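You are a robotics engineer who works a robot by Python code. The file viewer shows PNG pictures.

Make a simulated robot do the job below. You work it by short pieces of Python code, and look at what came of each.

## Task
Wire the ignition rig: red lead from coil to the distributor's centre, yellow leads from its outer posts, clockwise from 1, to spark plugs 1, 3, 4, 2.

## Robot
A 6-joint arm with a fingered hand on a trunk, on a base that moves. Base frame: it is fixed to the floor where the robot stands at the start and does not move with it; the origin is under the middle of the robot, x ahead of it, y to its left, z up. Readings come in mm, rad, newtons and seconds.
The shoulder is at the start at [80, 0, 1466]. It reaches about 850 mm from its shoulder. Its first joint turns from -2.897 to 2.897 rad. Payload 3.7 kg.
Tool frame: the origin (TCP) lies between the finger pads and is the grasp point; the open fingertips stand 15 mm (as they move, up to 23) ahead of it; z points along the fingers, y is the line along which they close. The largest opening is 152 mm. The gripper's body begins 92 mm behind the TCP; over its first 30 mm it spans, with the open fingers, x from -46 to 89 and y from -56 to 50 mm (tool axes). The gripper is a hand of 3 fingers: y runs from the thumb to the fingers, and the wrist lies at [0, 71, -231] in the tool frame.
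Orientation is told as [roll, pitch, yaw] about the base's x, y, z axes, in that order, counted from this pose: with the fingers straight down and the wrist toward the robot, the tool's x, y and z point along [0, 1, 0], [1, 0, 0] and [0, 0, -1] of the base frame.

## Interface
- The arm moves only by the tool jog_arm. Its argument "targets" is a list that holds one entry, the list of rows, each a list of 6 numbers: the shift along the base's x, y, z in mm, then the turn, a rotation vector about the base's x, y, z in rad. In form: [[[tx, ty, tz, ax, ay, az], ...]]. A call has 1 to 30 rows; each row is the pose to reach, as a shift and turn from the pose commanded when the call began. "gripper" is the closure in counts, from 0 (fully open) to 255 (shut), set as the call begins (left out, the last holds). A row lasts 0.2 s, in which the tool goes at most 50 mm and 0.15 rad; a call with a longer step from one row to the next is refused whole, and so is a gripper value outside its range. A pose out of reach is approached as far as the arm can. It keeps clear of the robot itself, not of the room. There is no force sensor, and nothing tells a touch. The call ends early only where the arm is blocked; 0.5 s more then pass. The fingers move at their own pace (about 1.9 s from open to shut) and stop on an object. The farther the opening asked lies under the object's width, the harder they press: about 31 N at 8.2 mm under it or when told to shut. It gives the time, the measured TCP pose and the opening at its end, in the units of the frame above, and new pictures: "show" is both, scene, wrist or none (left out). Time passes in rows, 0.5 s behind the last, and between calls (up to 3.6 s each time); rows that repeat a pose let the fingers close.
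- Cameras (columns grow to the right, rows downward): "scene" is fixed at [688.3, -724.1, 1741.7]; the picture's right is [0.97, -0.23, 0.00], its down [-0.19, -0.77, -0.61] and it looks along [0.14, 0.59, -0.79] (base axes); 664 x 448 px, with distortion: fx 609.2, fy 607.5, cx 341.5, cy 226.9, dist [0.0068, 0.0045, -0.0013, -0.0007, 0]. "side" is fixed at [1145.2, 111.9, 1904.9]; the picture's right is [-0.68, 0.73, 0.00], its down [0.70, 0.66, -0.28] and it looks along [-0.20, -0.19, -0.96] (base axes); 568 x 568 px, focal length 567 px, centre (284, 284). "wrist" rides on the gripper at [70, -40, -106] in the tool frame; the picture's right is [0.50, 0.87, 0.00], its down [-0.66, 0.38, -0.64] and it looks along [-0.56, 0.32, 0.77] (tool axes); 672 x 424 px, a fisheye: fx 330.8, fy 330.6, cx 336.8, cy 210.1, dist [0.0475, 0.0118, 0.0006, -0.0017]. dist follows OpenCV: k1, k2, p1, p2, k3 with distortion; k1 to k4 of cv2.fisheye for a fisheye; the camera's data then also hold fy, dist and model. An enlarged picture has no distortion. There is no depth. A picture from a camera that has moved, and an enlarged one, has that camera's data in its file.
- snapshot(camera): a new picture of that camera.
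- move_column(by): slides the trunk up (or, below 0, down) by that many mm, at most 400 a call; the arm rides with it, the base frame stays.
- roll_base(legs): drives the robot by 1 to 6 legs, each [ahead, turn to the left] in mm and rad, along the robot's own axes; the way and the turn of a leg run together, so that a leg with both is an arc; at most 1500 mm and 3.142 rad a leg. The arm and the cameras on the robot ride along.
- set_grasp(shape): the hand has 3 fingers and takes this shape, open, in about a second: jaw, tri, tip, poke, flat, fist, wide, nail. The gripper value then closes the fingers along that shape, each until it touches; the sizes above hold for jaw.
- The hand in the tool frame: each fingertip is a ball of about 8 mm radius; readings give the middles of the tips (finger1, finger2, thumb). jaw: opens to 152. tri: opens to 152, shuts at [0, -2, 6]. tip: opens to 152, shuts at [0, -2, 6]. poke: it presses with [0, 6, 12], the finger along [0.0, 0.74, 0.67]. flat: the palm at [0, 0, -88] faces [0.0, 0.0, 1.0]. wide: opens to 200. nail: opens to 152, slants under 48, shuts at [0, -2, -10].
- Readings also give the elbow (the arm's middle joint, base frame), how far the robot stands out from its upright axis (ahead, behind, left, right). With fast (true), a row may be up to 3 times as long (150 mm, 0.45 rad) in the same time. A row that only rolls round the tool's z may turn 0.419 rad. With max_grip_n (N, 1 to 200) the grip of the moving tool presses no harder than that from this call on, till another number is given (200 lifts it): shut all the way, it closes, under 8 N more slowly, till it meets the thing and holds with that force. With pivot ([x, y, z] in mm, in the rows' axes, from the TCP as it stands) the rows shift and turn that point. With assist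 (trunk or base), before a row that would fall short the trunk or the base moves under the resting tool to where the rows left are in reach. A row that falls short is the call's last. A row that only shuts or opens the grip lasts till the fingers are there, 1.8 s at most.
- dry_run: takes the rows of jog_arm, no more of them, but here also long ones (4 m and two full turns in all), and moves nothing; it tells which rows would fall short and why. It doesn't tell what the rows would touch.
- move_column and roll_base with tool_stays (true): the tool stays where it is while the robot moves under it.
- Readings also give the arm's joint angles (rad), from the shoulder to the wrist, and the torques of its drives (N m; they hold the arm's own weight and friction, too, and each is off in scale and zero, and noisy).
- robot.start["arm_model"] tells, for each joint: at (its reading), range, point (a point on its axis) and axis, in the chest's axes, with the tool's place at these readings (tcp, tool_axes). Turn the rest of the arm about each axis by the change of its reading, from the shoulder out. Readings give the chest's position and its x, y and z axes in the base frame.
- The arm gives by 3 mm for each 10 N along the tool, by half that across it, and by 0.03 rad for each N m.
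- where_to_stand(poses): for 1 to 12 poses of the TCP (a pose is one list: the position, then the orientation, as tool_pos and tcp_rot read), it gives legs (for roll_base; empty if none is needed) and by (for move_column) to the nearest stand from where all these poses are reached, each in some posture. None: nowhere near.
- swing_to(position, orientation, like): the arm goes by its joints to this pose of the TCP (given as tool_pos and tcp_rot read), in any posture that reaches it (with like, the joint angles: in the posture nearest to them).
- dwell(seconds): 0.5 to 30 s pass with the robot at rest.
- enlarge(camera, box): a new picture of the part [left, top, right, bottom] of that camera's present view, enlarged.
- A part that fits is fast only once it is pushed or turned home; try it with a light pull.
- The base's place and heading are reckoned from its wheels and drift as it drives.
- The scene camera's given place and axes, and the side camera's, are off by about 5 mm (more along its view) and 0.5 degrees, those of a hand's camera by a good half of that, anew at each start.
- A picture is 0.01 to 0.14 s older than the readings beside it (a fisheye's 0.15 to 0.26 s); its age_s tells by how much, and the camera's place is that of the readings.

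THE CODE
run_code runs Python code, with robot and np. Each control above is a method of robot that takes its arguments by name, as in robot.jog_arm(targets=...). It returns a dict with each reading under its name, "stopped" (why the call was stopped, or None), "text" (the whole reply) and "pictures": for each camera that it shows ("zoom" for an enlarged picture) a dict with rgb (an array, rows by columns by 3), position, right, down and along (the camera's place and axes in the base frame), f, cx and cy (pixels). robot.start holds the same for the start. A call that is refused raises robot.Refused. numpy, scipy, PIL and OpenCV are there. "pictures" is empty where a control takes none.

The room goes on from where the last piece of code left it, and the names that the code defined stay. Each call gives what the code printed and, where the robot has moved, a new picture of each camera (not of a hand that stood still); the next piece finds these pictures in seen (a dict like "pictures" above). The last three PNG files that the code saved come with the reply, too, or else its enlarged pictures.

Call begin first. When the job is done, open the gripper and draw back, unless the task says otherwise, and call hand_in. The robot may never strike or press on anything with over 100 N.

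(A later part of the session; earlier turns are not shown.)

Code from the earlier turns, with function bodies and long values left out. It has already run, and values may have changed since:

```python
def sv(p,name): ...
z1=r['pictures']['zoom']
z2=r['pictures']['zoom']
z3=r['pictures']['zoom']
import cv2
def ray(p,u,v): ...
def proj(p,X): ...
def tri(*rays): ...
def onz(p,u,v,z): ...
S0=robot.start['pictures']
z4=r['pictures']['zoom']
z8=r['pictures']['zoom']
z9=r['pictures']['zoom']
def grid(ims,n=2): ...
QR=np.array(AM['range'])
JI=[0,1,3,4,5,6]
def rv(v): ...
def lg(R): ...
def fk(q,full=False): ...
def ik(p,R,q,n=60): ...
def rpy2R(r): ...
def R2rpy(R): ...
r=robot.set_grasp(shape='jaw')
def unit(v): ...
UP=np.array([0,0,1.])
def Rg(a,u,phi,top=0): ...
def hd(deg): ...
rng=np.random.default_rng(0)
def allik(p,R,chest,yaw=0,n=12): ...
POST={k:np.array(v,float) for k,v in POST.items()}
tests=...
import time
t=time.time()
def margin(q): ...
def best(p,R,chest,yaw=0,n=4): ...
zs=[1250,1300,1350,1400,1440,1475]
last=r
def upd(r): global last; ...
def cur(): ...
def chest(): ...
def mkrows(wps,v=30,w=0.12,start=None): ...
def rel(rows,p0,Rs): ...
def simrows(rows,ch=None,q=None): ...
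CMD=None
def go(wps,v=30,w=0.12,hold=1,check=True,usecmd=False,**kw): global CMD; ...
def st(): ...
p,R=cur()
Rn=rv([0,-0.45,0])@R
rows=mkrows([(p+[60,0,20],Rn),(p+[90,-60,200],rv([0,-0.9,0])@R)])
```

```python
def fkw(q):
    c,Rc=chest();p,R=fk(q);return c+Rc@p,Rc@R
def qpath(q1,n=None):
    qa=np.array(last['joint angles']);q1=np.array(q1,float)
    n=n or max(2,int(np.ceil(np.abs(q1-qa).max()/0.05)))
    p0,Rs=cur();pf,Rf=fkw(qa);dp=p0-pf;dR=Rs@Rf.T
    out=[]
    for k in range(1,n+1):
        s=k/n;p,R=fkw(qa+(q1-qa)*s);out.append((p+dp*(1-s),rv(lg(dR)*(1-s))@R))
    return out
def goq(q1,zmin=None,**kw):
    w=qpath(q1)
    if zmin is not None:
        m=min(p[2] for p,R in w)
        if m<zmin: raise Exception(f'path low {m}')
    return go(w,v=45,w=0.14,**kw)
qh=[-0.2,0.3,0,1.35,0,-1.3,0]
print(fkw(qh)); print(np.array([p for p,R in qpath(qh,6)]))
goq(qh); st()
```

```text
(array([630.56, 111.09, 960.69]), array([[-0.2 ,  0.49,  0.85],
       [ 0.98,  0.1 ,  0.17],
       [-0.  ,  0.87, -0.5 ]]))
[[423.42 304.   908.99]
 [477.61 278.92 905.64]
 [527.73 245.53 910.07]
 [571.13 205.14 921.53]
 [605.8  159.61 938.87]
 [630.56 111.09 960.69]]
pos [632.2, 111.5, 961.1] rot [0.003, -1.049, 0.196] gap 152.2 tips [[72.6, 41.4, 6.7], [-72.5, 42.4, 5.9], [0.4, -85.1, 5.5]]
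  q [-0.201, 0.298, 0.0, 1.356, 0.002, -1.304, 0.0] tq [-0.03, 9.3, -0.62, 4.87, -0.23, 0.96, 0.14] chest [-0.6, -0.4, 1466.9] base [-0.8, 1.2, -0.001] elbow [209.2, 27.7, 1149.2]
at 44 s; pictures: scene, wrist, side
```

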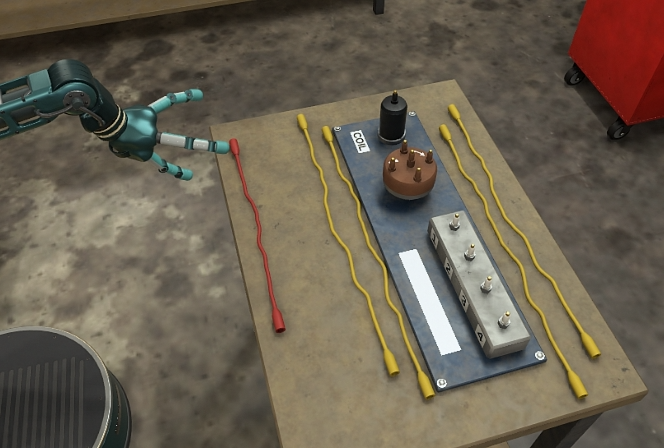

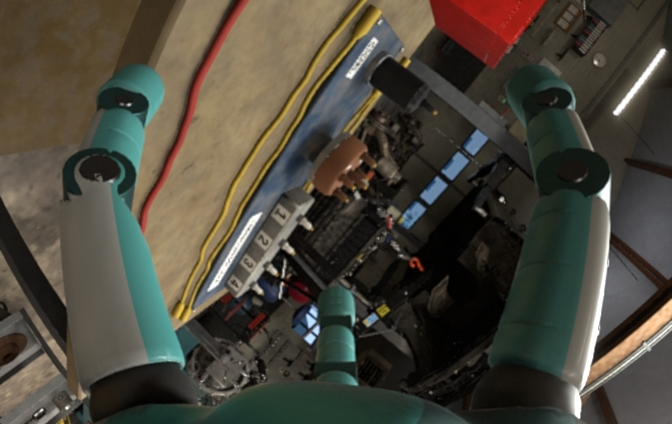

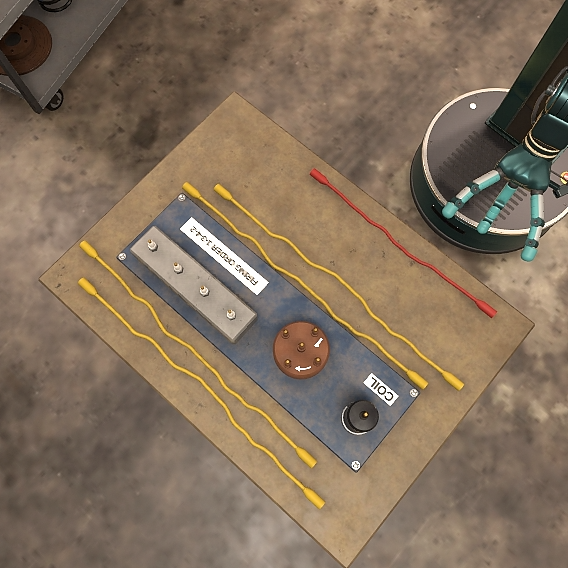

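```python
qh=[0.0,0.35,0,1.9,0,-1.75,0]
print(fkw(qh))
assert fkw(qh)[0][2]>1090
goq(qh,zmin=950); st()
r=upd(robot.roll_base(legs=[[370,0]])); st(); print(last['stands out'])
```

```text
(array([ 644.  ,   -0.6 , 1145.74]), array([[-0.  ,  0.36,  0.93],
       [ 1.  ,  0.  , -0.  ],
       [-0.  ,  0.93, -0.36]]))
pos [643.7, 1.0, 1148.2] rot [-0.001, -1.197, 0.002] gap 152.2 tips [[72.6, 41.4, 6.7], [-72.5, 42.4, 5.9], [0.4, -85.1, 5.5]]
  q [0.0, 0.351, 0.0, 1.911, 0.0, -1.765, -0.002] tq [-0.24, 8.73, -0.62, 4.44, -0.26, 1.16, 0.12] chest [-0.6, -0.6, 1466.9] base [-0.8, 1.2, -0.001] elbow [229.0, -0.6, 1155.1]
pos [1010.6, -7.5, 1146.6] rot [0.001, -1.197, -0.011] gap 152.2 tips [[72.6, 41.4, 6.7], [-72.5, 42.4, 5.9], [0.4, -85.1, 5.5]]
  q [0.0, 0.351, 0.0, 1.911, 0.0, -1.763, 0.0] tq [-0.32, 9.09, -0.64, 4.75, -0.15, 1.08, 0.1] chest [368.4, -0.2, 1468.3] base [365.9, -0.3, -0.01] elbow [598.9, -4.6, 1157.3]
[677.0, 268.0, 304.0, 304.0]
at 49 s; pictures: scene, wrist, side
```

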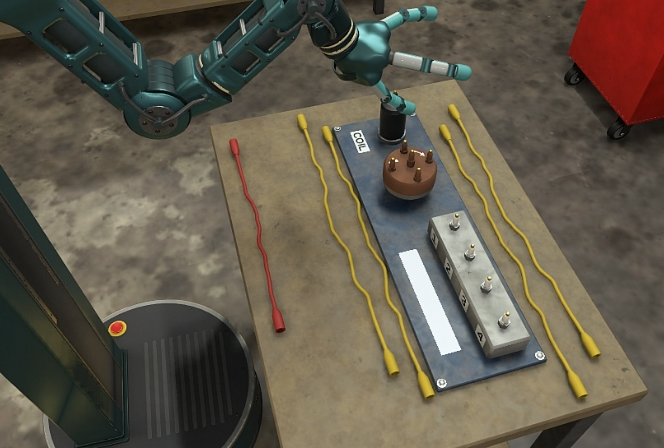

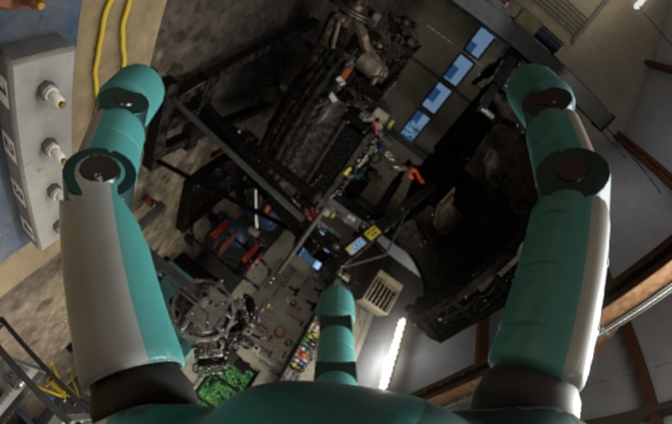

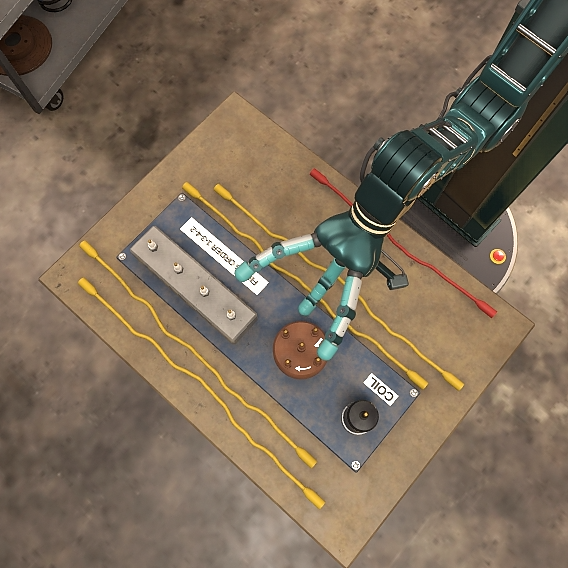

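```python
CP=np.array([70,-40,-106.]); 
W=seen['wrist']; p,R=cur()
CP=R.T@(W['position']-p); CR=R.T@np.stack([W['right'],W['down'],W['along']],1)
print(CP,CR)
def camat(p,R):
    A=R@CR
    return dict(position=p+R@CP,right=A[:,0],down=A[:,1],along=A[:,2],f=W['f'],fy=W['fy'],cx=W['cx'],cy=W['cy'],dist=W['dist'],model='fisheye')
cands=[]
for k in range(60000):
    q=np.array([rng.uniform(-.6,.6),rng.uniform(0.2,1.3),0,rng.uniform(.2,1.6),rng.uniform(-1.2,1.2),rng.uniform(-1.95,-.8),rng.uniform(-2.8,2.8)])
    p,R=fkw(q)
    if not(1020<p[2]<1130) or np.linalg.norm(p[:2]-[1000,0])>200: continue
    tips=p+np.array([[73,42,6],[-73,42,6],[0,-84,6],[85,-50,-106]])@R.T
    if tips[:,2].min()<1005: continue
    c=camat(p,R)
    d=unit(POST['c']-c['position'])
    if d@c['along']<0.95: continue
    cands.append((q,d,p))
print(len(cands))
sel=[cands[0]]
for k in range(5):
    sel.append(max(cands,key=lambda c:min(np.linalg.norm(c[1]-s[1])+0.1*abs(c[0][6]-s[0][6]) for s in sel)))
sel.sort(key=lambda s:s[0][6])
for s in sel: print(s)
```

```text
[  70.16  -40.04 -106.66] [[ 0.5  -0.66 -0.56]
 [ 0.87  0.38  0.32]
 [ 0.   -0.64  0.76]]
326
(array([-0.37,  1.04,  0.  ,  0.39, -1.14, -1.22, -2.8 ]), array([-0.25, -0.1 , -0.96]), array([1027.28,   -1.4 , 1126.56]))
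(array([ 0.29,  0.59,  0.  ,  1.43, -0.35, -1.92, -2.3 ]), array([ 0.49,  0.67, -0.56]), array([ 864.32, -128.79, 1047.86]))
(array([ 0.43,  0.27,  0.  ,  1.35,  1.13, -1.94, -0.37]), array([ 0.77,  0.02, -0.64]), array([ 901.63,   37.4 , 1055.77]))
(array([-0.34,  1.12,  0.  ,  0.25, -0.14, -1.87,  0.41]), array([ 0.31, -0.72, -0.61]), array([ 983.74,  106.65, 1036.13]))
(array([ 0.28,  1.18,  0.  ,  0.28,  1.02, -0.92,  2.14]), array([-0.46,  0.46, -0.76]), array([1119.09,  -59.81, 1121.52]))
(array([-0.41,  1.21,  0.  ,  0.29, -0.27, -0.91,  2.75]), array([-0.39, -0.48, -0.79]), array([1077.97,  156.51, 1110.12]))
at 49 s; pictures: none, as the robot has not moved
```

```python
HP=np.array([[73,42,6],[-73,42,6],[0,-84,6],[85,-50,-106],[0,71,-231],[0,0,-90]])
def lowest(w): return min((p+HP@R.T)[:,2].min() for p,R in w)
def goq_safe(q,zlow=995,**kw):
    w=qpath(q)
    if lowest(w)<zlow:
        qa=np.array(last['joint angles']);qm=(qa+np.array(q))/2
        for k in range(10):
            qm[3]+=0.08
            if lowest(qpath(qm))>=zlow and lowest([fkw(qm+(np.array(q)-qm)*s) for s in np.linspace(0,1,20)])>=zlow: break
        else: raise Exception('low')
        goq(qm,**kw)
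    return goq(q,**kw)
views=[]
for s in sel:
    goq_safe(s[0]); upd(robot.dwell(seconds=0.6))
    w=robot.snapshot(camera='wrist')['pictures']['wrist']
    uv=proj(w,POST['c'])
    b=[int(uv[0]-80),int(uv[1]-80),int(uv[0]+80),int(uv[1]+80)]
    z=robot.enlarge(camera='wrist',box=b)['pictures']['zoom']
    views.append((w,z,cur(),last['joint angles']))
    print(np.array(last['tool_pos'])-fkw(last['joint angles'])[0], cur()[1].T@(w['position']-cur()[0]))
def mark(p,pts,col=(0,255,0),r=4):
    im=np.ascontiguousarray(p['rgb']).copy()
    for X in pts:
        if (np.array(X)-p['position'])@p['along']<=0: continue
        u=proj(p,X)
        if np.all(np.abs(u)<5000): cv2.circle(im,(int(round(u[0]*16)),int(round(u[1]*16))),r*16,col,1,cv2.LINE_AA,4)
    return im
sv(grid([mark(v[0],POST.values()) for v in views]),'a.png')
sv(grid([mark(v[1],POST.values()) for v in views],3),'b.png')
```

```text
[-0.58  0.69  0.12] [  69.56  -40.14 -106.55]
[1.09 1.86 0.33] [  71.73  -40.87 -105.59]
[-0.87  2.59 -0.75] [  70.18  -40.38 -107.07]
[ 1.34  1.98 -0.5 ] [  68.86  -41.   -107.93]
Traceback (most recent call last):
  File "code12", line 16, in <module>
    goq_safe(s[0]); upd(robot.dwell(seconds=0.6))
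    ~~~~~~~~^^^^^^
  File "code12", line 12, in goq_safe
    goq(qm,**kw)
    ~~~^^^^^^^^^
  File "code9", line 17, in goq
    return go(w,v=45,w=0.14,**kw)
  File "code8", line 38, in go
    if not ok: raise Exception(f'row {m} of {len(rows)} not reachable, q={q}')
               ^^^^^^^^^^^^^^^^^^^^^^^^^^^^^^^^^^^^^^^^^^^^^^^^^^^^^^^^^^^^^^^
Exception: row 0 of 18 not reachable, q=[-0.32  1.11  0.    0.27 -0.12 -1.85  0.45]
at 85 s; pictures: scene, wrist, side, 072_zoom.png, 077_zoom.png, 082_zoom.png
```

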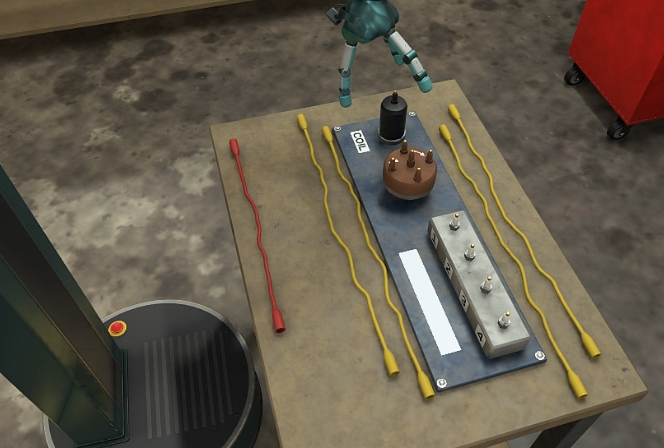

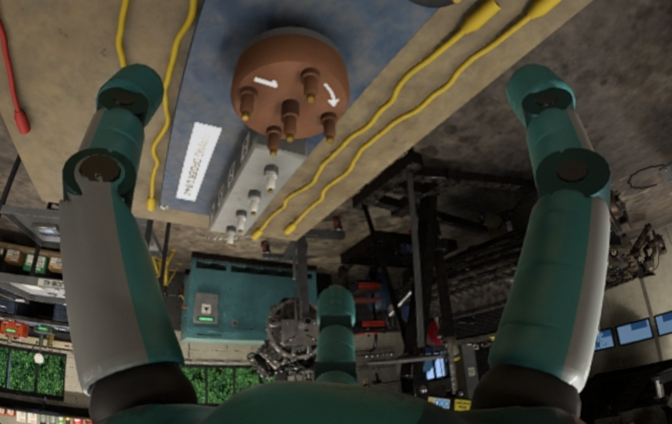

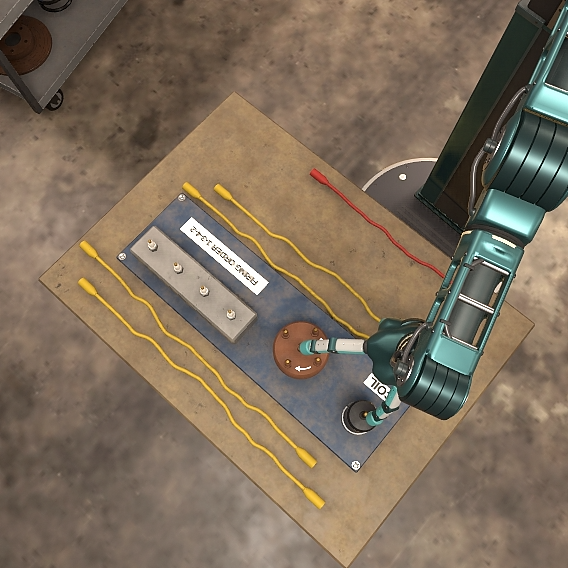

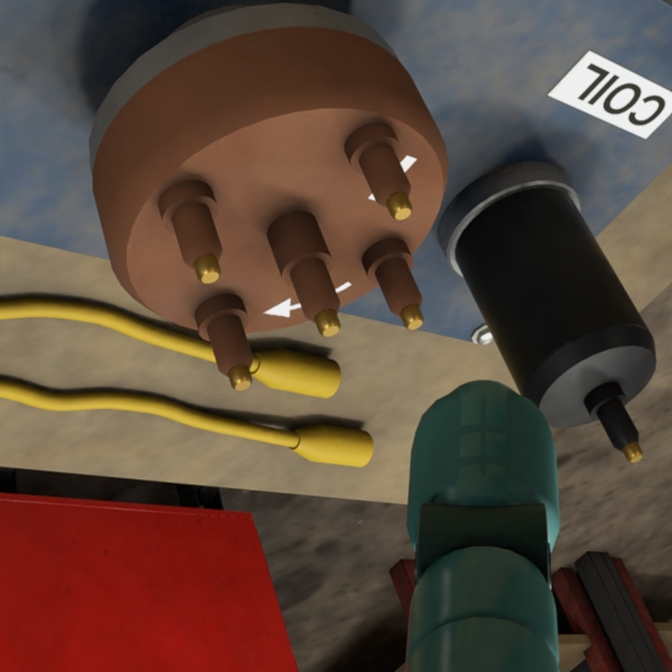

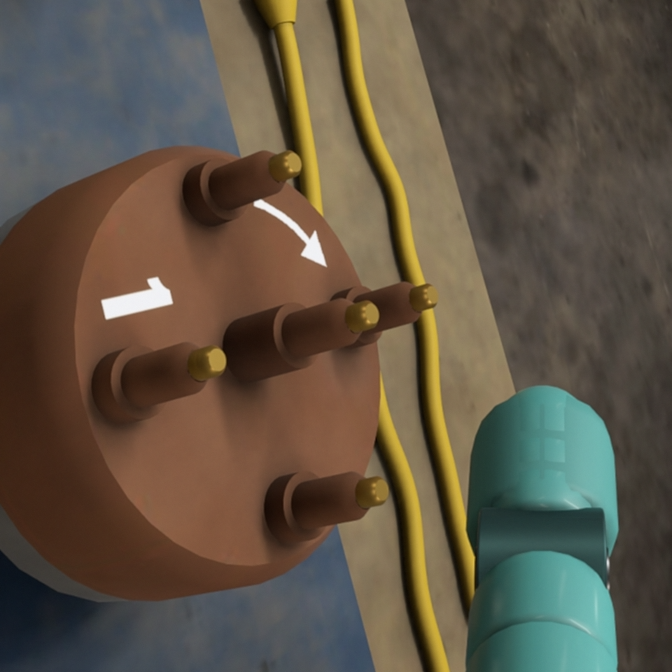

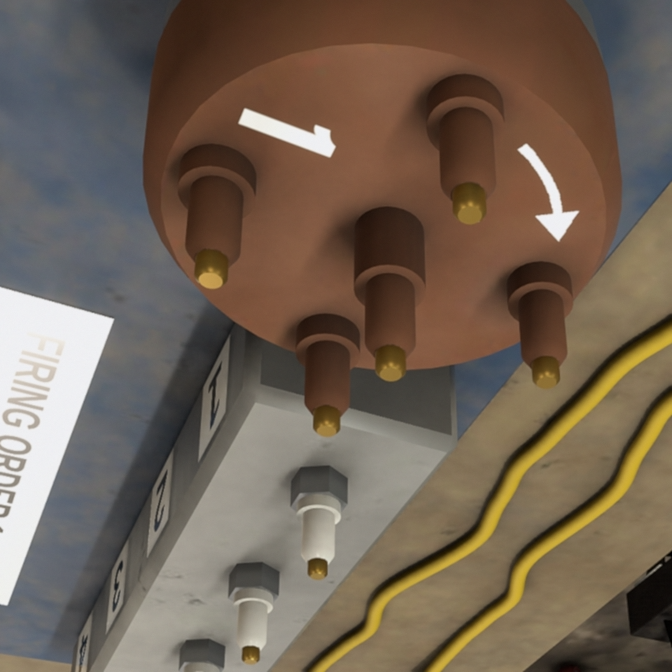

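```python
def simrows(rows,ch=None,q=None):
    c,Rc=chest()
    if ch is not None: c=np.array(ch,float)
    q=np.array(last['joint angles'] if q is None else q,float);mm=9
    for i,(p,R) in enumerate(rows):
        qn,e=ik(Rc.T@(p-c),Rc.T@R,q,80)
        if e>2.5 or np.abs(qn-q).max()>0.7: return False,i,qn
        q=qn;mm=min(mm,margin(q))
    return True,mm,q
def mark(p,pts,col=(0,255,0),r=4):
    im=np.ascontiguousarray(p['rgb']).copy()
    for X in pts:
        if (np.array(X)-p['position'])@p['along']<=0: continue
        u=proj(p,X)
        if np.all(np.abs(u)<5000): cv2.circle(im,(int(round(u[0]*16)),int(round(u[1]*16))),r*16,col,1,cv2.LINE_AA,4)
    return im
sv(grid([mark(v[0],POST.values()) for v in views]),'a.png')
sv(mark(views[0][1],POST.values()),'b.png')
sv(grid([mark(v[1],POST.values()) for v in views[1:]],3),'c.png')
print({k:v for k,v in views[0][1].items() if k!='rgb'})
```

```text
{'position': array([1074.9,   47.9, 1243.5]), 'right': array([-0.87, -0.2 ,  0.46]), 'down': array([-0.31,  0.93, -0.2 ]), 'along': array([-0.39, -0.31, -0.87]), 'f': 1243.1, 'cx': 639.6, 'cy': 97.6, 'age_s': 0.198}
at 85 s; pictures: a.png, b.png
```

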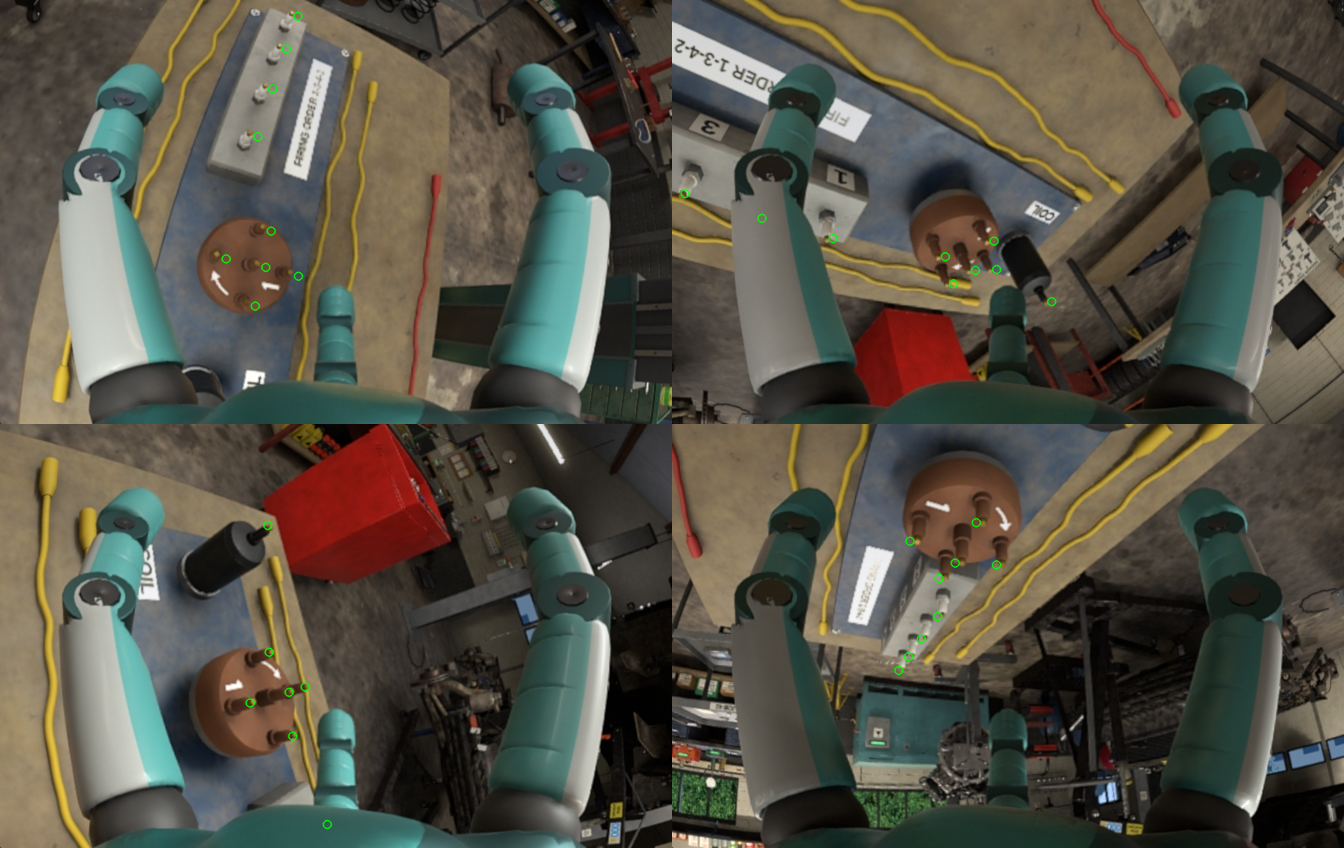

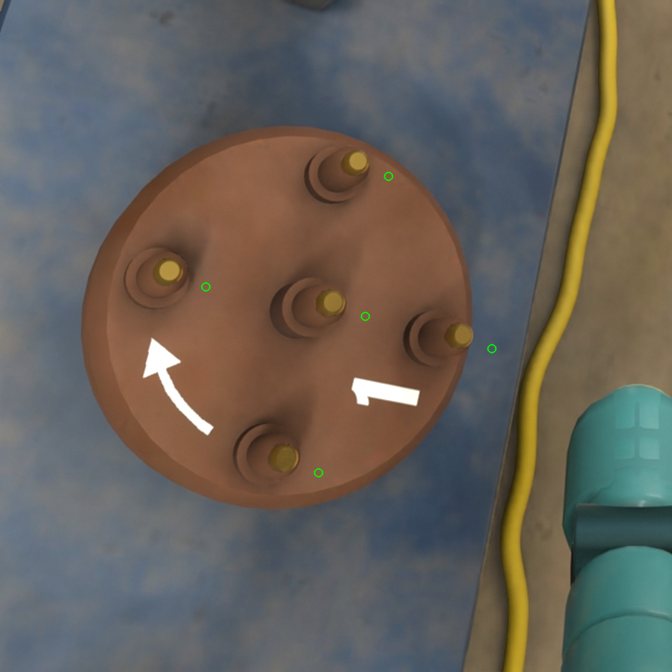

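```python
from scipy.optimize import least_squares
def corr(p,x):
    A=np.stack([p['right'],p['down'],p['along']],1).astype(float)
    q=dict(p); q['position']=np.array(p['position'],float)+A@x[:3]; B=A@rv(x[3:6])
    q['right'],q['down'],q['along']=B.T
    return q
OBS=[('w',0,views[0][1],{'p4':(358,161),'p3':(169,271),'c':(332,302),'p1':(460,335),'p2':(284,458)}),
('w',1,views[1][1],{'p4':(208,274),'p1':(401,211),'c':(329,327),'p2':(413,322),'p3':(241,383),'coil':(634,455)}),
('w',2,views[2][1],{'p2':(291,164),'p3':(428,296),'c':(368,316),'p1':(213,361),'p4':(377,491)}),
('w',3,views[3][1],{'p1':(209,276),'p2':(470,210),'c':(391,369),'p3':(546,377),'p4':(327,426),'s1':(317,573),'s2':(250,658)}),
('side',0,z1,{'coil':(450,464),'c':(190,181),'p1':(246,121),'p2':(256,243),'p3':(133,250),'p4':(124,129)}),
('side',0,z4,{'s1':(416,403),'s2':(313,313),'s3':(210,224),'s4':(111,138)}),
('scene',0,z2,{'coil':(281,38)}),
('scene',0,z8,{'c':(331,153),'p1':(215,199),'p2':(287,95),'p3':(439,152),'p4':(370,260)}),
('scene',0,z3,{'s1':(271,39),'s2':(313,119)}),
('scene',0,z9,{'s3':(304,38),'s4':(395,214)}),
]
names=list(POST); P0=dict(POST)
def ba():
    nv=1+max(o[1] for o in OBS if o[0]=='w')
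    def unp(x):
        return {n:x[3*i:3*i+3] for i,n in enumerate(names)},x[3*len(names):].reshape(-1,6)
    def res(x,verbose=False):
        P,C=unp(x);out=[]
        for kind,i,p,ob in OBS:
            c=corr(corr(p,C[0]),C[3+i]) if kind=='w' else corr(p,C[1] if kind=='side' else C[2])
            for n,uv in ob.items():
                e=(proj(c,P[n])-uv); out+=list(e/(1.2 if p['f']>600 else 0.7))
                if verbose: print(kind,i,n,e)
        out+=list(C[0]/[3,3,3,.005,.005,.005])+list(C[1]/[8,8,10,.012,.012,.012])+list(C[2]/[8,8,10,.012,.012,.012])
        for i in range(nv): out+=list(C[3+i]/[.8,.8,.8,.002,.002,.002])
        out+=[(P[a][2]-P[b][2])/0.1 for a,b in [('p1','p2'),('p1','p3'),('p1','p4'),('s1','s2'),('s1','s3'),('s1','s4')]]
        return np.array(out)
    x0=np.r_[np.concatenate([P0[n] for n in names]),np.zeros(6*(3+nv))]
    s=least_squares(res,x0,x_scale='jac'); print('cost',s.cost,len(s.fun))
    return unp(s.x)
P,C=ba()
np.set_printoptions(precision=3)
for n in P: print(n,P[n])
print(C)
def crop(im,box,s=4):
    l,t,r_,b=box; return cv2.resize(im[t:b,l:r_],None,fx=s,fy=s,interpolation=cv2.INTER_CUBIC)
w0=corr(corr(views[0][0],C[0]),C[3])
sv(crop(mark(w0,P.values(),r=6),[200,0,400,180],5),'a.png')
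```

```text
cost 5.9705225658594525 134
coil [1020.594  171.18   948.376]
c [1006.52    14.413  938.725]
p1 [969.28   13.092 928.759]
p2 [1005.18    51.74   928.751]
p3 [1043.61    15.954  928.764]
p4 [1007.902  -22.776  928.752]
s1 [1046.775 -125.061  906.976]
s2 [1049.327 -193.296  906.969]
s3 [1052.013 -261.76   906.98 ]
s4 [1054.708 -330.116  906.978]
[[ 0.932  1.037  0.544  0.002 -0.001 -0.001]
 [-2.296  1.051 -2.894 -0.004 -0.005 -0.001]
 [-0.946  0.586 -1.984 -0.001  0.006  0.002]
 [ 0.031  0.123 -0.121 -0.     0.    -0.001]
 [ 0.041  0.112  0.051  0.     0.     0.   ]
 [ 0.146  0.078 -0.053  0.     0.    -0.   ]
 [-0.152 -0.239  0.161  0.    -0.001  0.001]]
at 85 s; pictures: a.png
```

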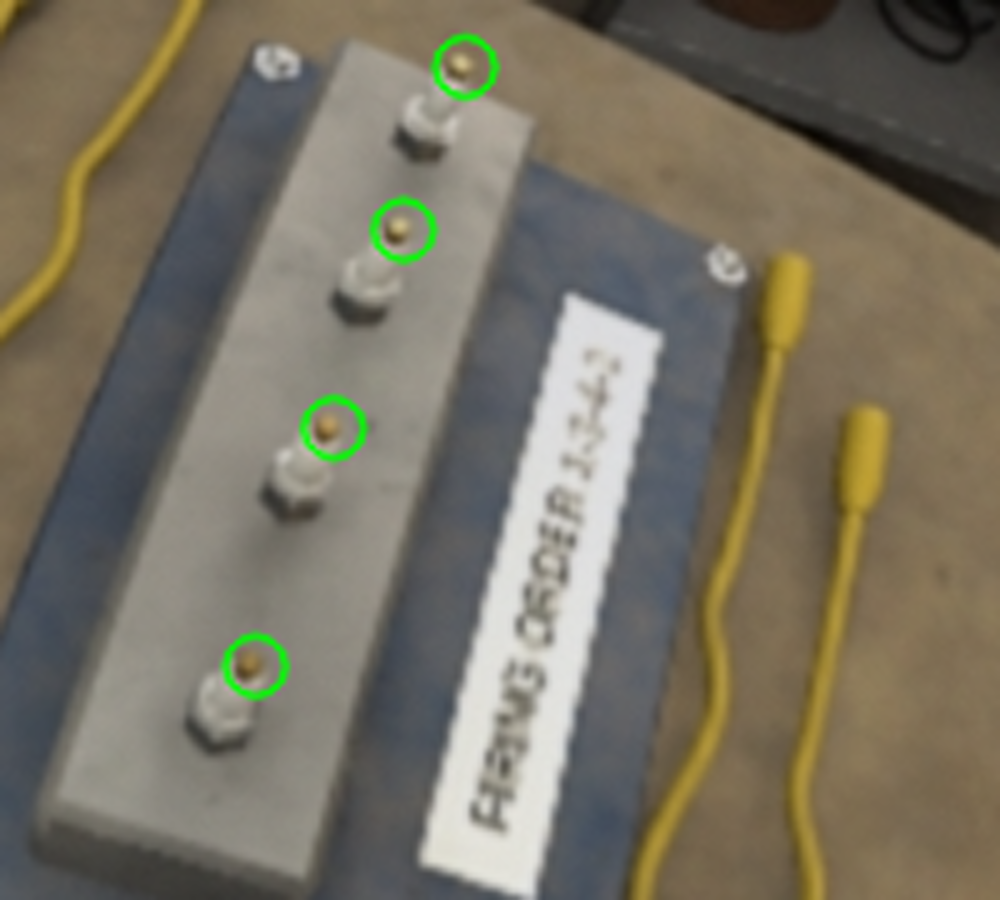

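```python
POST={k:v.copy() for k,v in P.items()}
CC={'wrist':C[0].copy(),'side':C[1].copy(),'scene':C[2].copy()}
# reported frame -> world (frame of this first stand): Xw = TR@Xr + Tt
TR=np.eye(3);Tt=np.zeros(3)
def fix(p,cam):
    q=corr(p,CC[cam])
    if cam=='wrist':
        q['position']=TR@q['position']+Tt
        for k in ('right','down','along'): q[k]=TR@q[k]
    return q
FULL={'side':fix(S0['side'],'side'),'scene':fix(S0['scene'],'scene')}
SZ={'side':(568,568),'scene':(664,448),'wrist':(672,424)}
def zoom(cam,X,half=None):
    if cam=='wrist':
        base=fix(robot.snapshot(camera='wrist')['pictures']['wrist'],'wrist'); half=half or 90
    else: base=FULL[cam]; half=half or 47
    u=proj(base,X);w,h=SZ[cam]
    l=int(np.clip(u[0]-half,0,w-2*half));t=int(np.clip(u[1]-half,0,h-2*half))
    return fix(robot.enlarge(camera=cam,box=[l,t,l+2*half,t+2*half])['pictures']['zoom'],cam)
BD=[8.5,30,43,4.3]
def perp(a):
    e1=unit(np.cross(a,[0.3,0.2,1.] if abs(a[2])<0.8 else [1,0,0]));return e1,np.cross(a,e1)
def circ(c,a,r,n=40):
    e1,e2=perp(a);t=np.linspace(0,2*np.pi,n,endpoint=False)
    return c+r*(np.outer(np.cos(t),e1)+np.outer(np.sin(t),e2))
def bootcircs(m,a,bd=None):
    bd=BD if bd is None else bd
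    return [circ(m,a,bd[0]),circ(m-a*bd[1],a,bd[0]),circ(m-a*bd[2],a,bd[3])]
def cmask(rgb,col):
    h=cv2.cvtColor(np.ascontiguousarray(rgb),cv2.COLOR_RGB2HSV).astype(int)
    H,S,V=h[...,0],h[...,1],h[...,2]
    if col=='red': m=((H<5)|(H>170))&(S>150)&(V>35)
    elif col=='yel': m=(H>=17)&(H<=32)&(S>170)&(V>45)
    elif col=='teal': m=(H>=60)&(H<=100)&(S>50)
    return m.astype(np.uint8)
from scipy.spatial import ConvexHull
def sdist(p,m,a,pts,bd=None):
    uv=proj(p,np.concatenate(bootcircs(m,a,bd)));eq=ConvexHull(uv).equations
    return (pts@eq[:,:2].T+eq[:,2]).max(1)
def edgepts(p,col):
    m=cmask(p['rgb'],col); m=cv2.morphologyEx(m,cv2.MORPH_OPEN,np.ones((3,3),np.uint8)); m=cv2.morphologyEx(m,cv2.MORPH_CLOSE,np.ones((5,5),np.uint8))
    cs,_=cv2.findContours(m,cv2.RETR_EXTERNAL,cv2.CHAIN_APPROX_NONE)
    cs=[c[:,0] for c in cs if len(c)>25]
    if not cs: return np.zeros((0,2))
    pts=np.concatenate(cs)
    t=cv2.dilate(cv2.morphologyEx(cmask(p['rgb'],'teal'),cv2.MORPH_OPEN,np.ones((3,3),np.uint8)),np.ones((11,11),np.uint8))
    h,w=m.shape
    k=(t[pts[:,1],pts[:,0]]==0)&(pts[:,0]>1)&(pts[:,1]>1)&(pts[:,0]<w-2)&(pts[:,1]<h-2)
    return pts[k][::2].astype(float)+0.5
def fitboot(pics,m,a,col,dims=False,gates=(8,4,2,1),prior=(20,0.5),flat=None):
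    m=np.array(m,float);a=unit(a);E=[edgepts(p,col) for p in pics];e1,e2=perp(a);a0=a;m0=m
    sc=[np.linalg.norm(m-p['position'])/p['f'] for p in pics]
    def unp(x):
        aa=unit(a0+x[3]*e1+x[4]*e2)
        return m0-a0*15+x[:3]+aa*15,aa,(x[5:] if dims else BD)
    x=np.r_[np.zeros(5),BD] if dims else np.zeros(5)
    for g in gates:
        mm,aa,bd=unp(x);S=[]
        for p,e,s in zip(pics,E,sc):
            if len(e)==0: S.append(e);continue
            k=np.abs(sdist(p,mm,aa,e,bd))*s<g
            S.append(e[k])
        def res(x):
            mm,aa,bd=unp(x)
            o=[(sdist(p,mm,aa,e,bd)+0.5)*s for p,e,s in zip(pics,S,sc) if len(e)]
            o.append(np.r_[x[:3]/prior[0],x[3:5]/prior[1]])
            if flat is not None: o.append(np.array([(mm[2]-flat)*3,aa[2]*100]))
            return np.concatenate(o)
        s_=least_squares(res,x,loss='soft_l1' if g>2 else 'cauchy',f_scale=0.3,x_scale=np.r_[1,1,1,.05,.05,np.ones(len(x)-5)],diff_step=None,max_nfev=40);x=s_.x
    mm,aa,bd=unp(x)
    info=([len(e) for e in S],float(np.round(np.median(np.abs(s_.fun)),2)))
    return (mm,aa,info,bd) if dims else (mm,aa,info)
def draw(p,m=None,a=None,pts=(),col=None,circs=()):
    im=mark(p,pts,r=3)
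    if col:
        for u in edgepts(p,col): im[int(u[1]),int(u[0])]=(255,0,255)
    cs=list(circs)+(bootcircs(np.array(m,float),unit(a)) if m is not None else [])
    for c in cs: cv2.polylines(im,[np.round((proj(p,c)-0.5)*16).astype(np.int32)],True,(0,255,255),1,cv2.LINE_AA,4)
    return im
goq_safe([0.5,0.35,0,1.9,0,-1.75,0])
ims=[]
for m,a,col in [([689,238,827],[0,1,0],'red'),([843,277,827],[0,1,0],'yel')]:
    pics=[zoom('side',m),zoom('scene',m)]
    f=fitboot(pics,m,a,col,dims=True);print(f)
    ims+=[draw(p,f[0],f[1],col=col) for p in pics]
sv(grid(ims),'a.png')
```

```text
(array([691.31 , 236.632, 829.63 ]), array([0.   , 0.997, 0.079]), ([153, 44], 0.18), array([ 8.322, 27.15 , 78.117,  0.016]))
(array([844.114, 276.379, 826.751]), array([-0.035,  0.999,  0.018]), ([161, 0], 0.09), array([ 8.489, 29.068, 55.847,  1.176]))
at 93 s; pictures: scene, wrist, side, a.png
```

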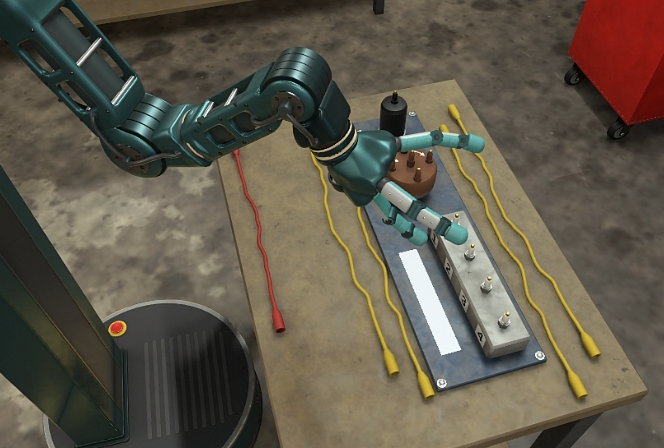

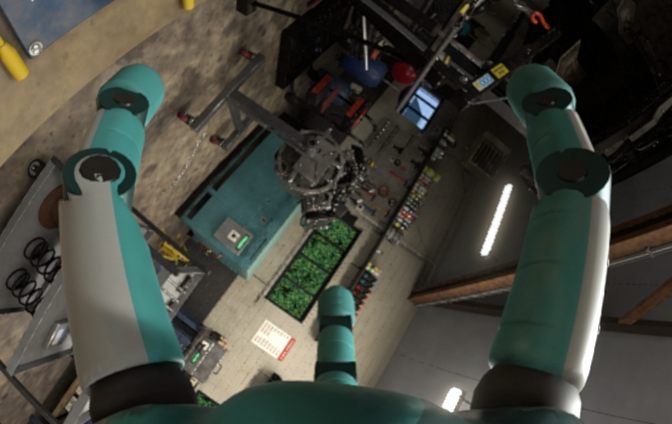

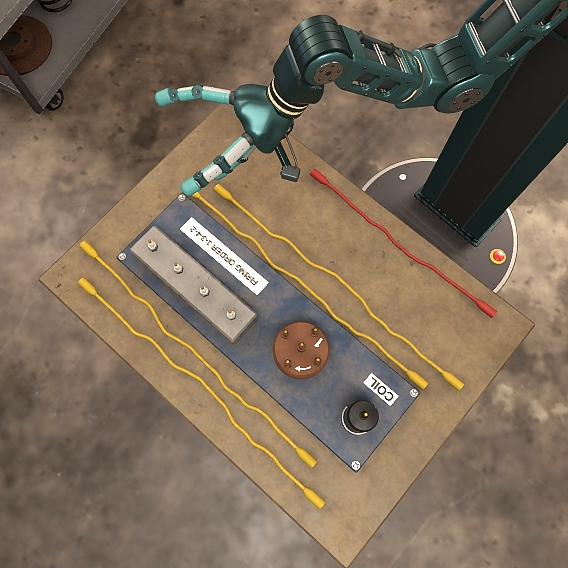

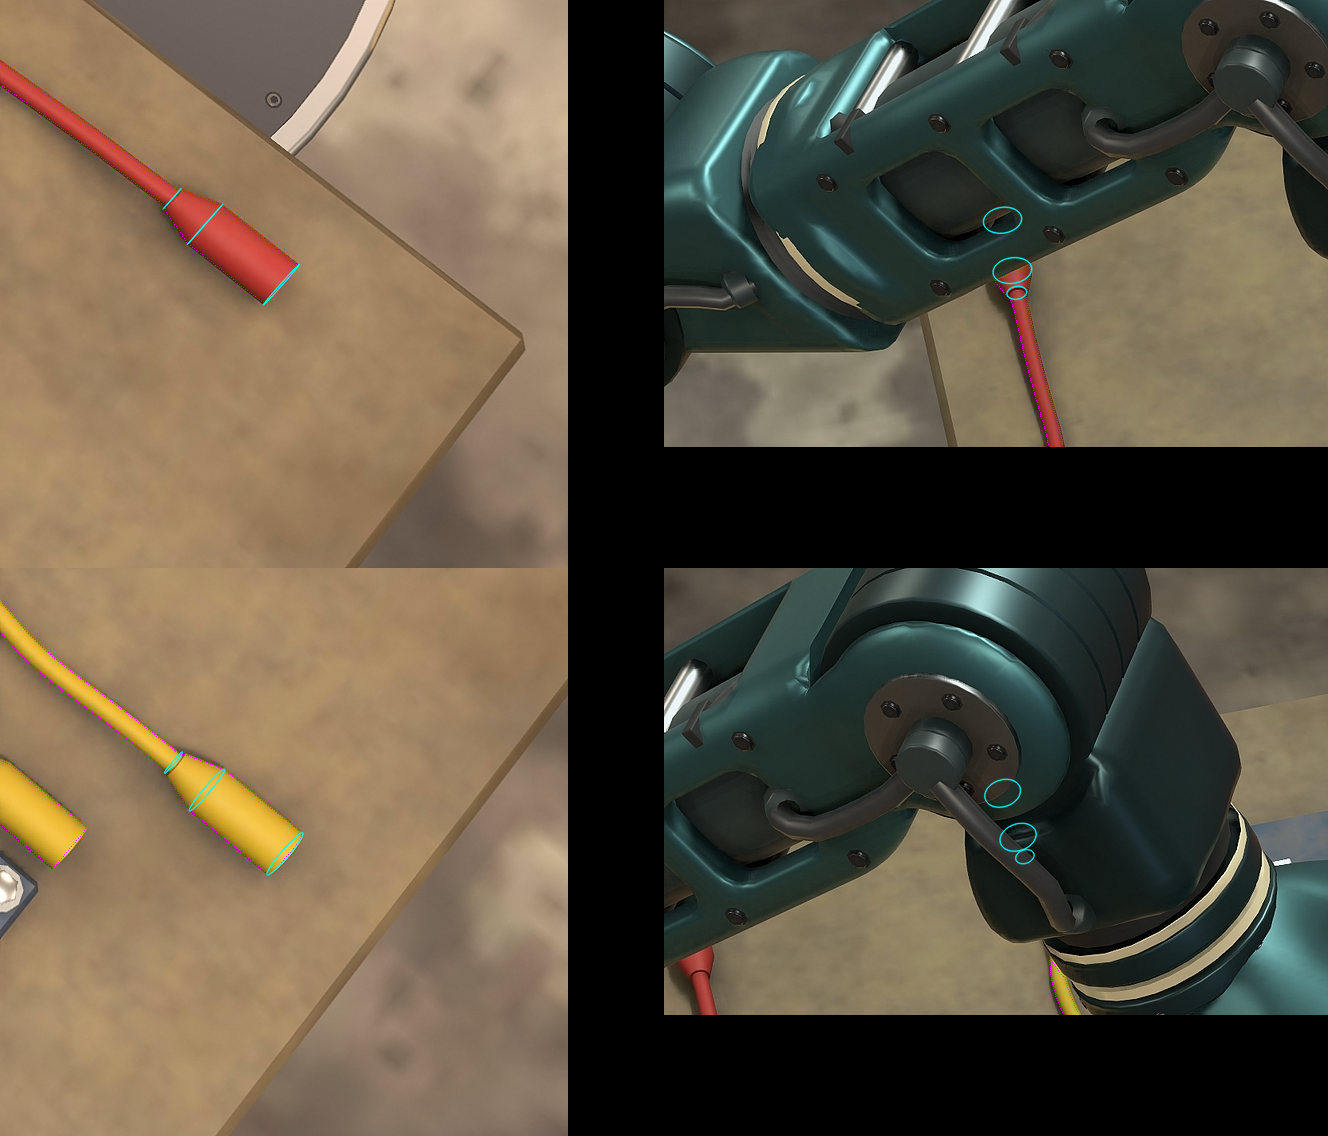

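```python
BD=[8.5,29,43,4.3]
goq_safe([-0.05,0.45,0,1.9,0,-1.75,0])
ENDS={'rA':([689,238,827],[0,1,0],'red'),'rB':([704,-229,827],[0,-1,0],'red'),'1A':([843,277,827],[0,1,0],'yel'),'1B':([871,-352,827],[0,-1,0],'yel'),'2A':([887,227,827],[0,1,0],'yel'),'2B':([913,-402,827],[0,-1,0],'yel'),
'3A':([1133,170,827],[0,1,0],'yel'),'3B':([1143,-459,827],[0,-1,0],'yel'),'4A':([1175,227,827],[0,1,0],'yel'),'4B':([1196,-403,827],[0,-1,0],'yel')}
ims=[];EF={}
for n,(m,a,col) in ENDS.items():
    pics=[zoom('side',m),zoom('scene',m)]
    f=fitboot(pics,m,a,col,prior=(20,0.1));print(n,f);EF[n]=f
    for p in pics:
        u=proj(p,f[0]-f[1]*20).astype(int);im=draw(p,f[0],f[1],col=col)
        im=cv2.copyMakeBorder(im,120,120,120,120,cv2.BORDER_CONSTANT)
        ims.append(im[u[1]:u[1]+240,u[0]:u[0]+240])
sv(grid(ims,4),'a.png')
```

```text
rA (array([689.502, 236.26 , 825.123]), array([-0.043,  0.999, -0.024]), ([139, 84], 0.17))
rB (array([ 706.31 , -230.348,  827.876]), array([ 0.044, -0.999,  0.023]), ([124, 85], 0.15))
1A (array([843.618, 276.222, 824.646]), array([-0.046,  0.998, -0.032]), ([147, 90], 0.12))
1B (array([ 869.534, -350.857,  829.02 ]), array([ 0.053, -0.997,  0.049]), ([127, 111], 0.12))
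2A (array([888.407, 226.096, 824.906]), array([-0.038,  0.999, -0.014]), ([143, 97], 0.12))
2B (array([ 911.601, -401.58 ,  828.703]), array([ 0.053, -0.998,  0.03 ]), ([129, 130], 0.14))
3A (array([1136.486,  169.035,  826.029]), array([-0.005,  1.   , -0.021]), ([147, 92], 0.23))
3B (array([1143.116, -458.791,  828.827]), array([ 0.01 , -1.   ,  0.008]), ([129, 157], 0.12))
4A (array([1177.502,  226.326,  825.889]), array([-0.024,  1.   , -0.015]), ([153, 90], 0.25))
4B (array([1196.759, -401.572,  828.745]), array([ 0.032, -0.999,  0.008]), ([132, 146], 0.15))
at 96 s; pictures: scene, wrist, side, a.png
```

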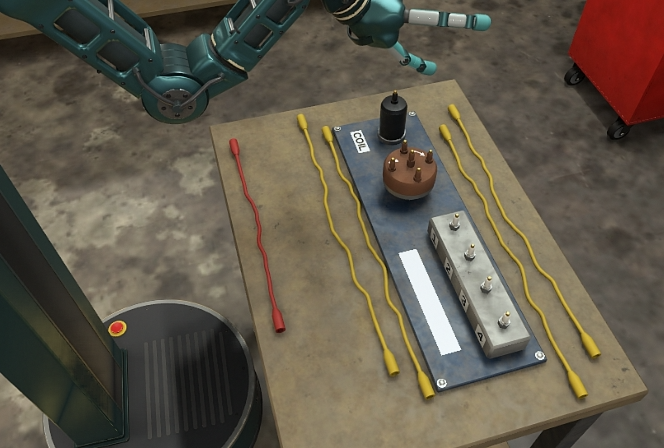

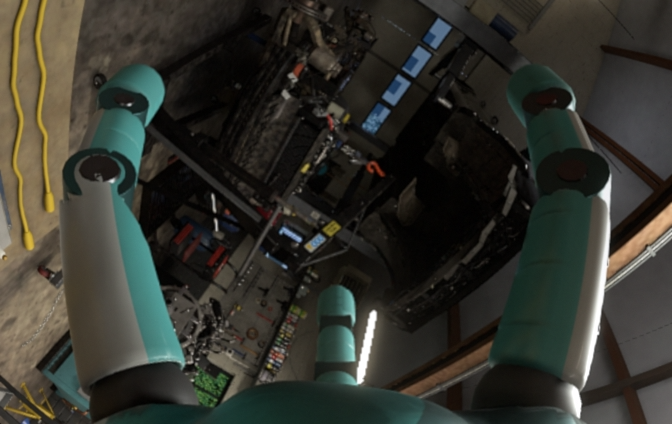

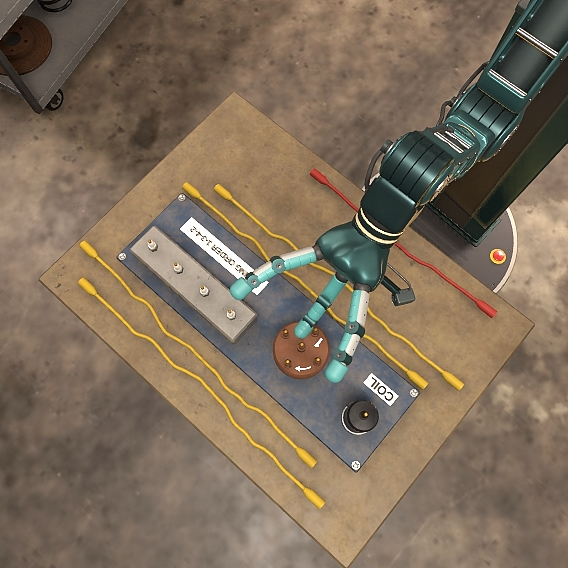

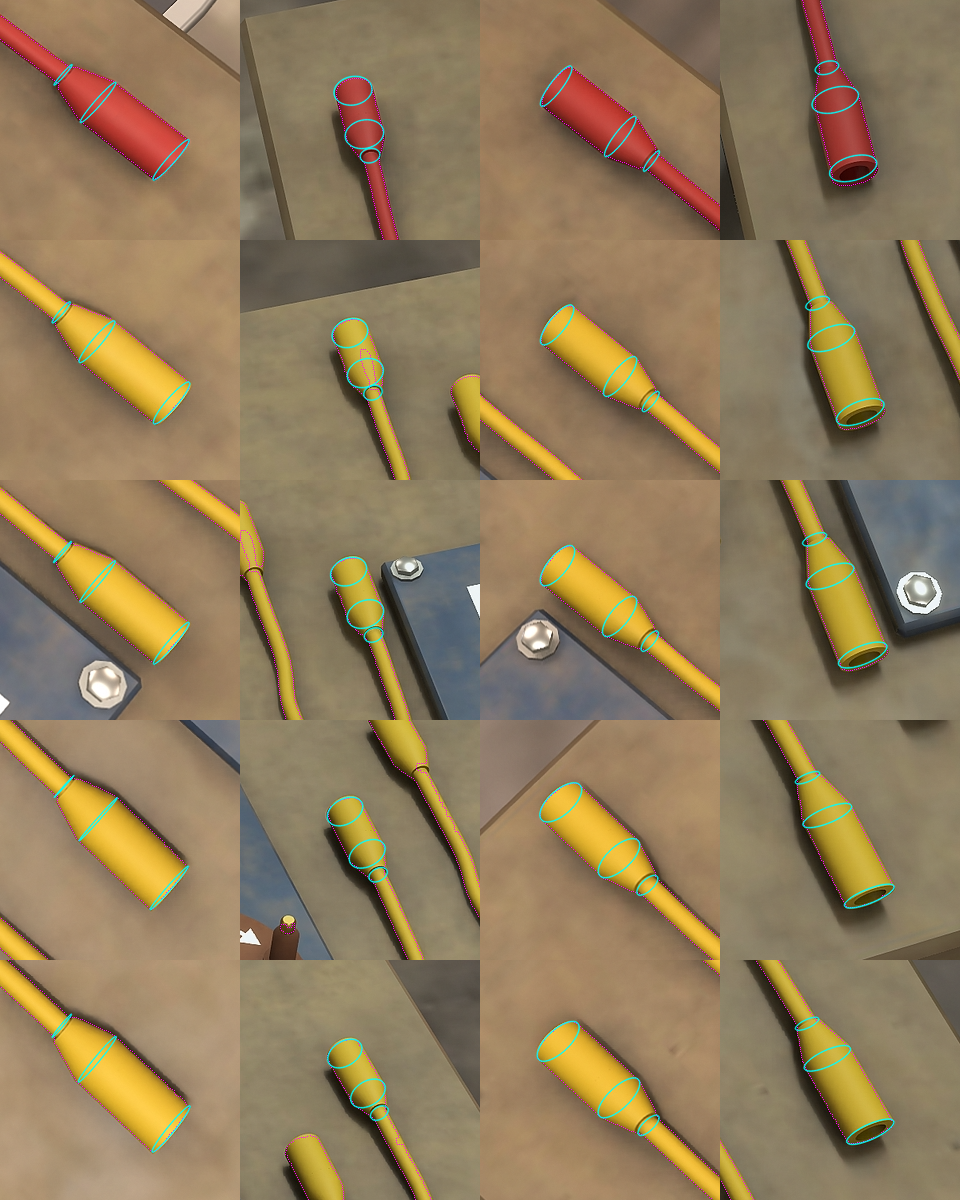

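```python
def w2r(p,R): return TR.T@(np.array(p,float)-Tt),TR.T@R
def r2w(p,R): return TR@np.array(p,float)+Tt,TR@R
def curw(): return r2w(*cur())
def gow(wps,**kw):
    if isinstance(wps,tuple): wps=[wps]
    return go([w2r(p,R) for p,R in wps],**kw)
def solq(p,R,chz=None,n=10):
    p,R=w2r(p,R);c,Rc=chest();c=c.copy()
    if chz: c[2]=chz
    return allik(p,R,c,np.arctan2(Rc[1,0],Rc[0,0]),n)
def pickpose(m,a,s=25,phi=45,top=0,dz=0):
    a=unit([a[0],a[1],0]);R=Rg(a,UP,phi,top);Rb=Rg(a,UP,phi,0)
    return np.array(m)-a*s+UP*dz-Rb@np.array([0,9.5,5.5]),R
m,a=EF['rA'][:2]
pp,Rp=pickpose(m,a)
s=solq(pp+[0,0,80],Rp);print(pp,s,solq(pp,Rp))
w=qpath(s[0]);print(np.array([np.r_[p,(p+HP@R.T)[:,2].min()] for p,R in w[::3]]))
```

```text
[690.456 214.109 835.729] [array([-0.023, -0.08 ,  0.   ,  1.415,  1.478, -1.582,  1.333])] [array([-0.023,  0.077,  0.   ,  0.873,  1.481, -1.546,  0.95 ])]
[[1036.213   25.993 1186.643 1104.748]
 [1019.73    46.148 1139.262 1061.958]
 [ 997.029   66.13  1093.454 1024.784]
 [ 968.38    86.134 1050.379  994.245]
 [ 934.261  106.291 1011.281  971.026]
 [ 895.418  126.613  977.417  935.191]
 [ 852.913  146.956  949.969  900.164]
 [ 808.12   166.987  929.908  877.514]
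 [ 762.682  186.177  917.864  868.213]
 [ 718.409  203.808  914.     872.246]]
at 96 s; pictures: none, as the robot has not moved
```

```python
CP=np.array([70.1,-40.4,-106.6])
ct=corr(camat(np.zeros(3),np.eye(3)),CC['wrist'])
def onx(p,u,v,x):
    o,d=ray(p,u,v);return o+d*(x-o[0])/d[0]
for n,uv,x in [('PIP',(180,180),11),('DIP',(276,165),10),('base',(150,385),0),('tipc',(305,163),0),('PIPopen',(100,168),11),('DIPopen',(122,98),10)]:
    print(n,onx(ct,*uv,x))
print(proj(ct,[[0,-16.3,6],[13.7,8,5],[-13.1,8.3,5]]))
sv(crop(im_jaw[0],[80,110,590,424],2),'a.png')
```

```text
PIP [ 11.    -51.442 -42.122]
DIP [ 10.    -27.986 -15.999]
base [  0.    -40.34  -88.278]
tipc [  0.    -14.639   9.763]
PIPopen [ 11.    -70.216 -49.749]
DIPopen [ 10.    -82.989 -17.084]
[[300.561 166.205]
 [369.79  168.284]
 [337.03  212.464]]
at 96 s; pictures: a.png
```

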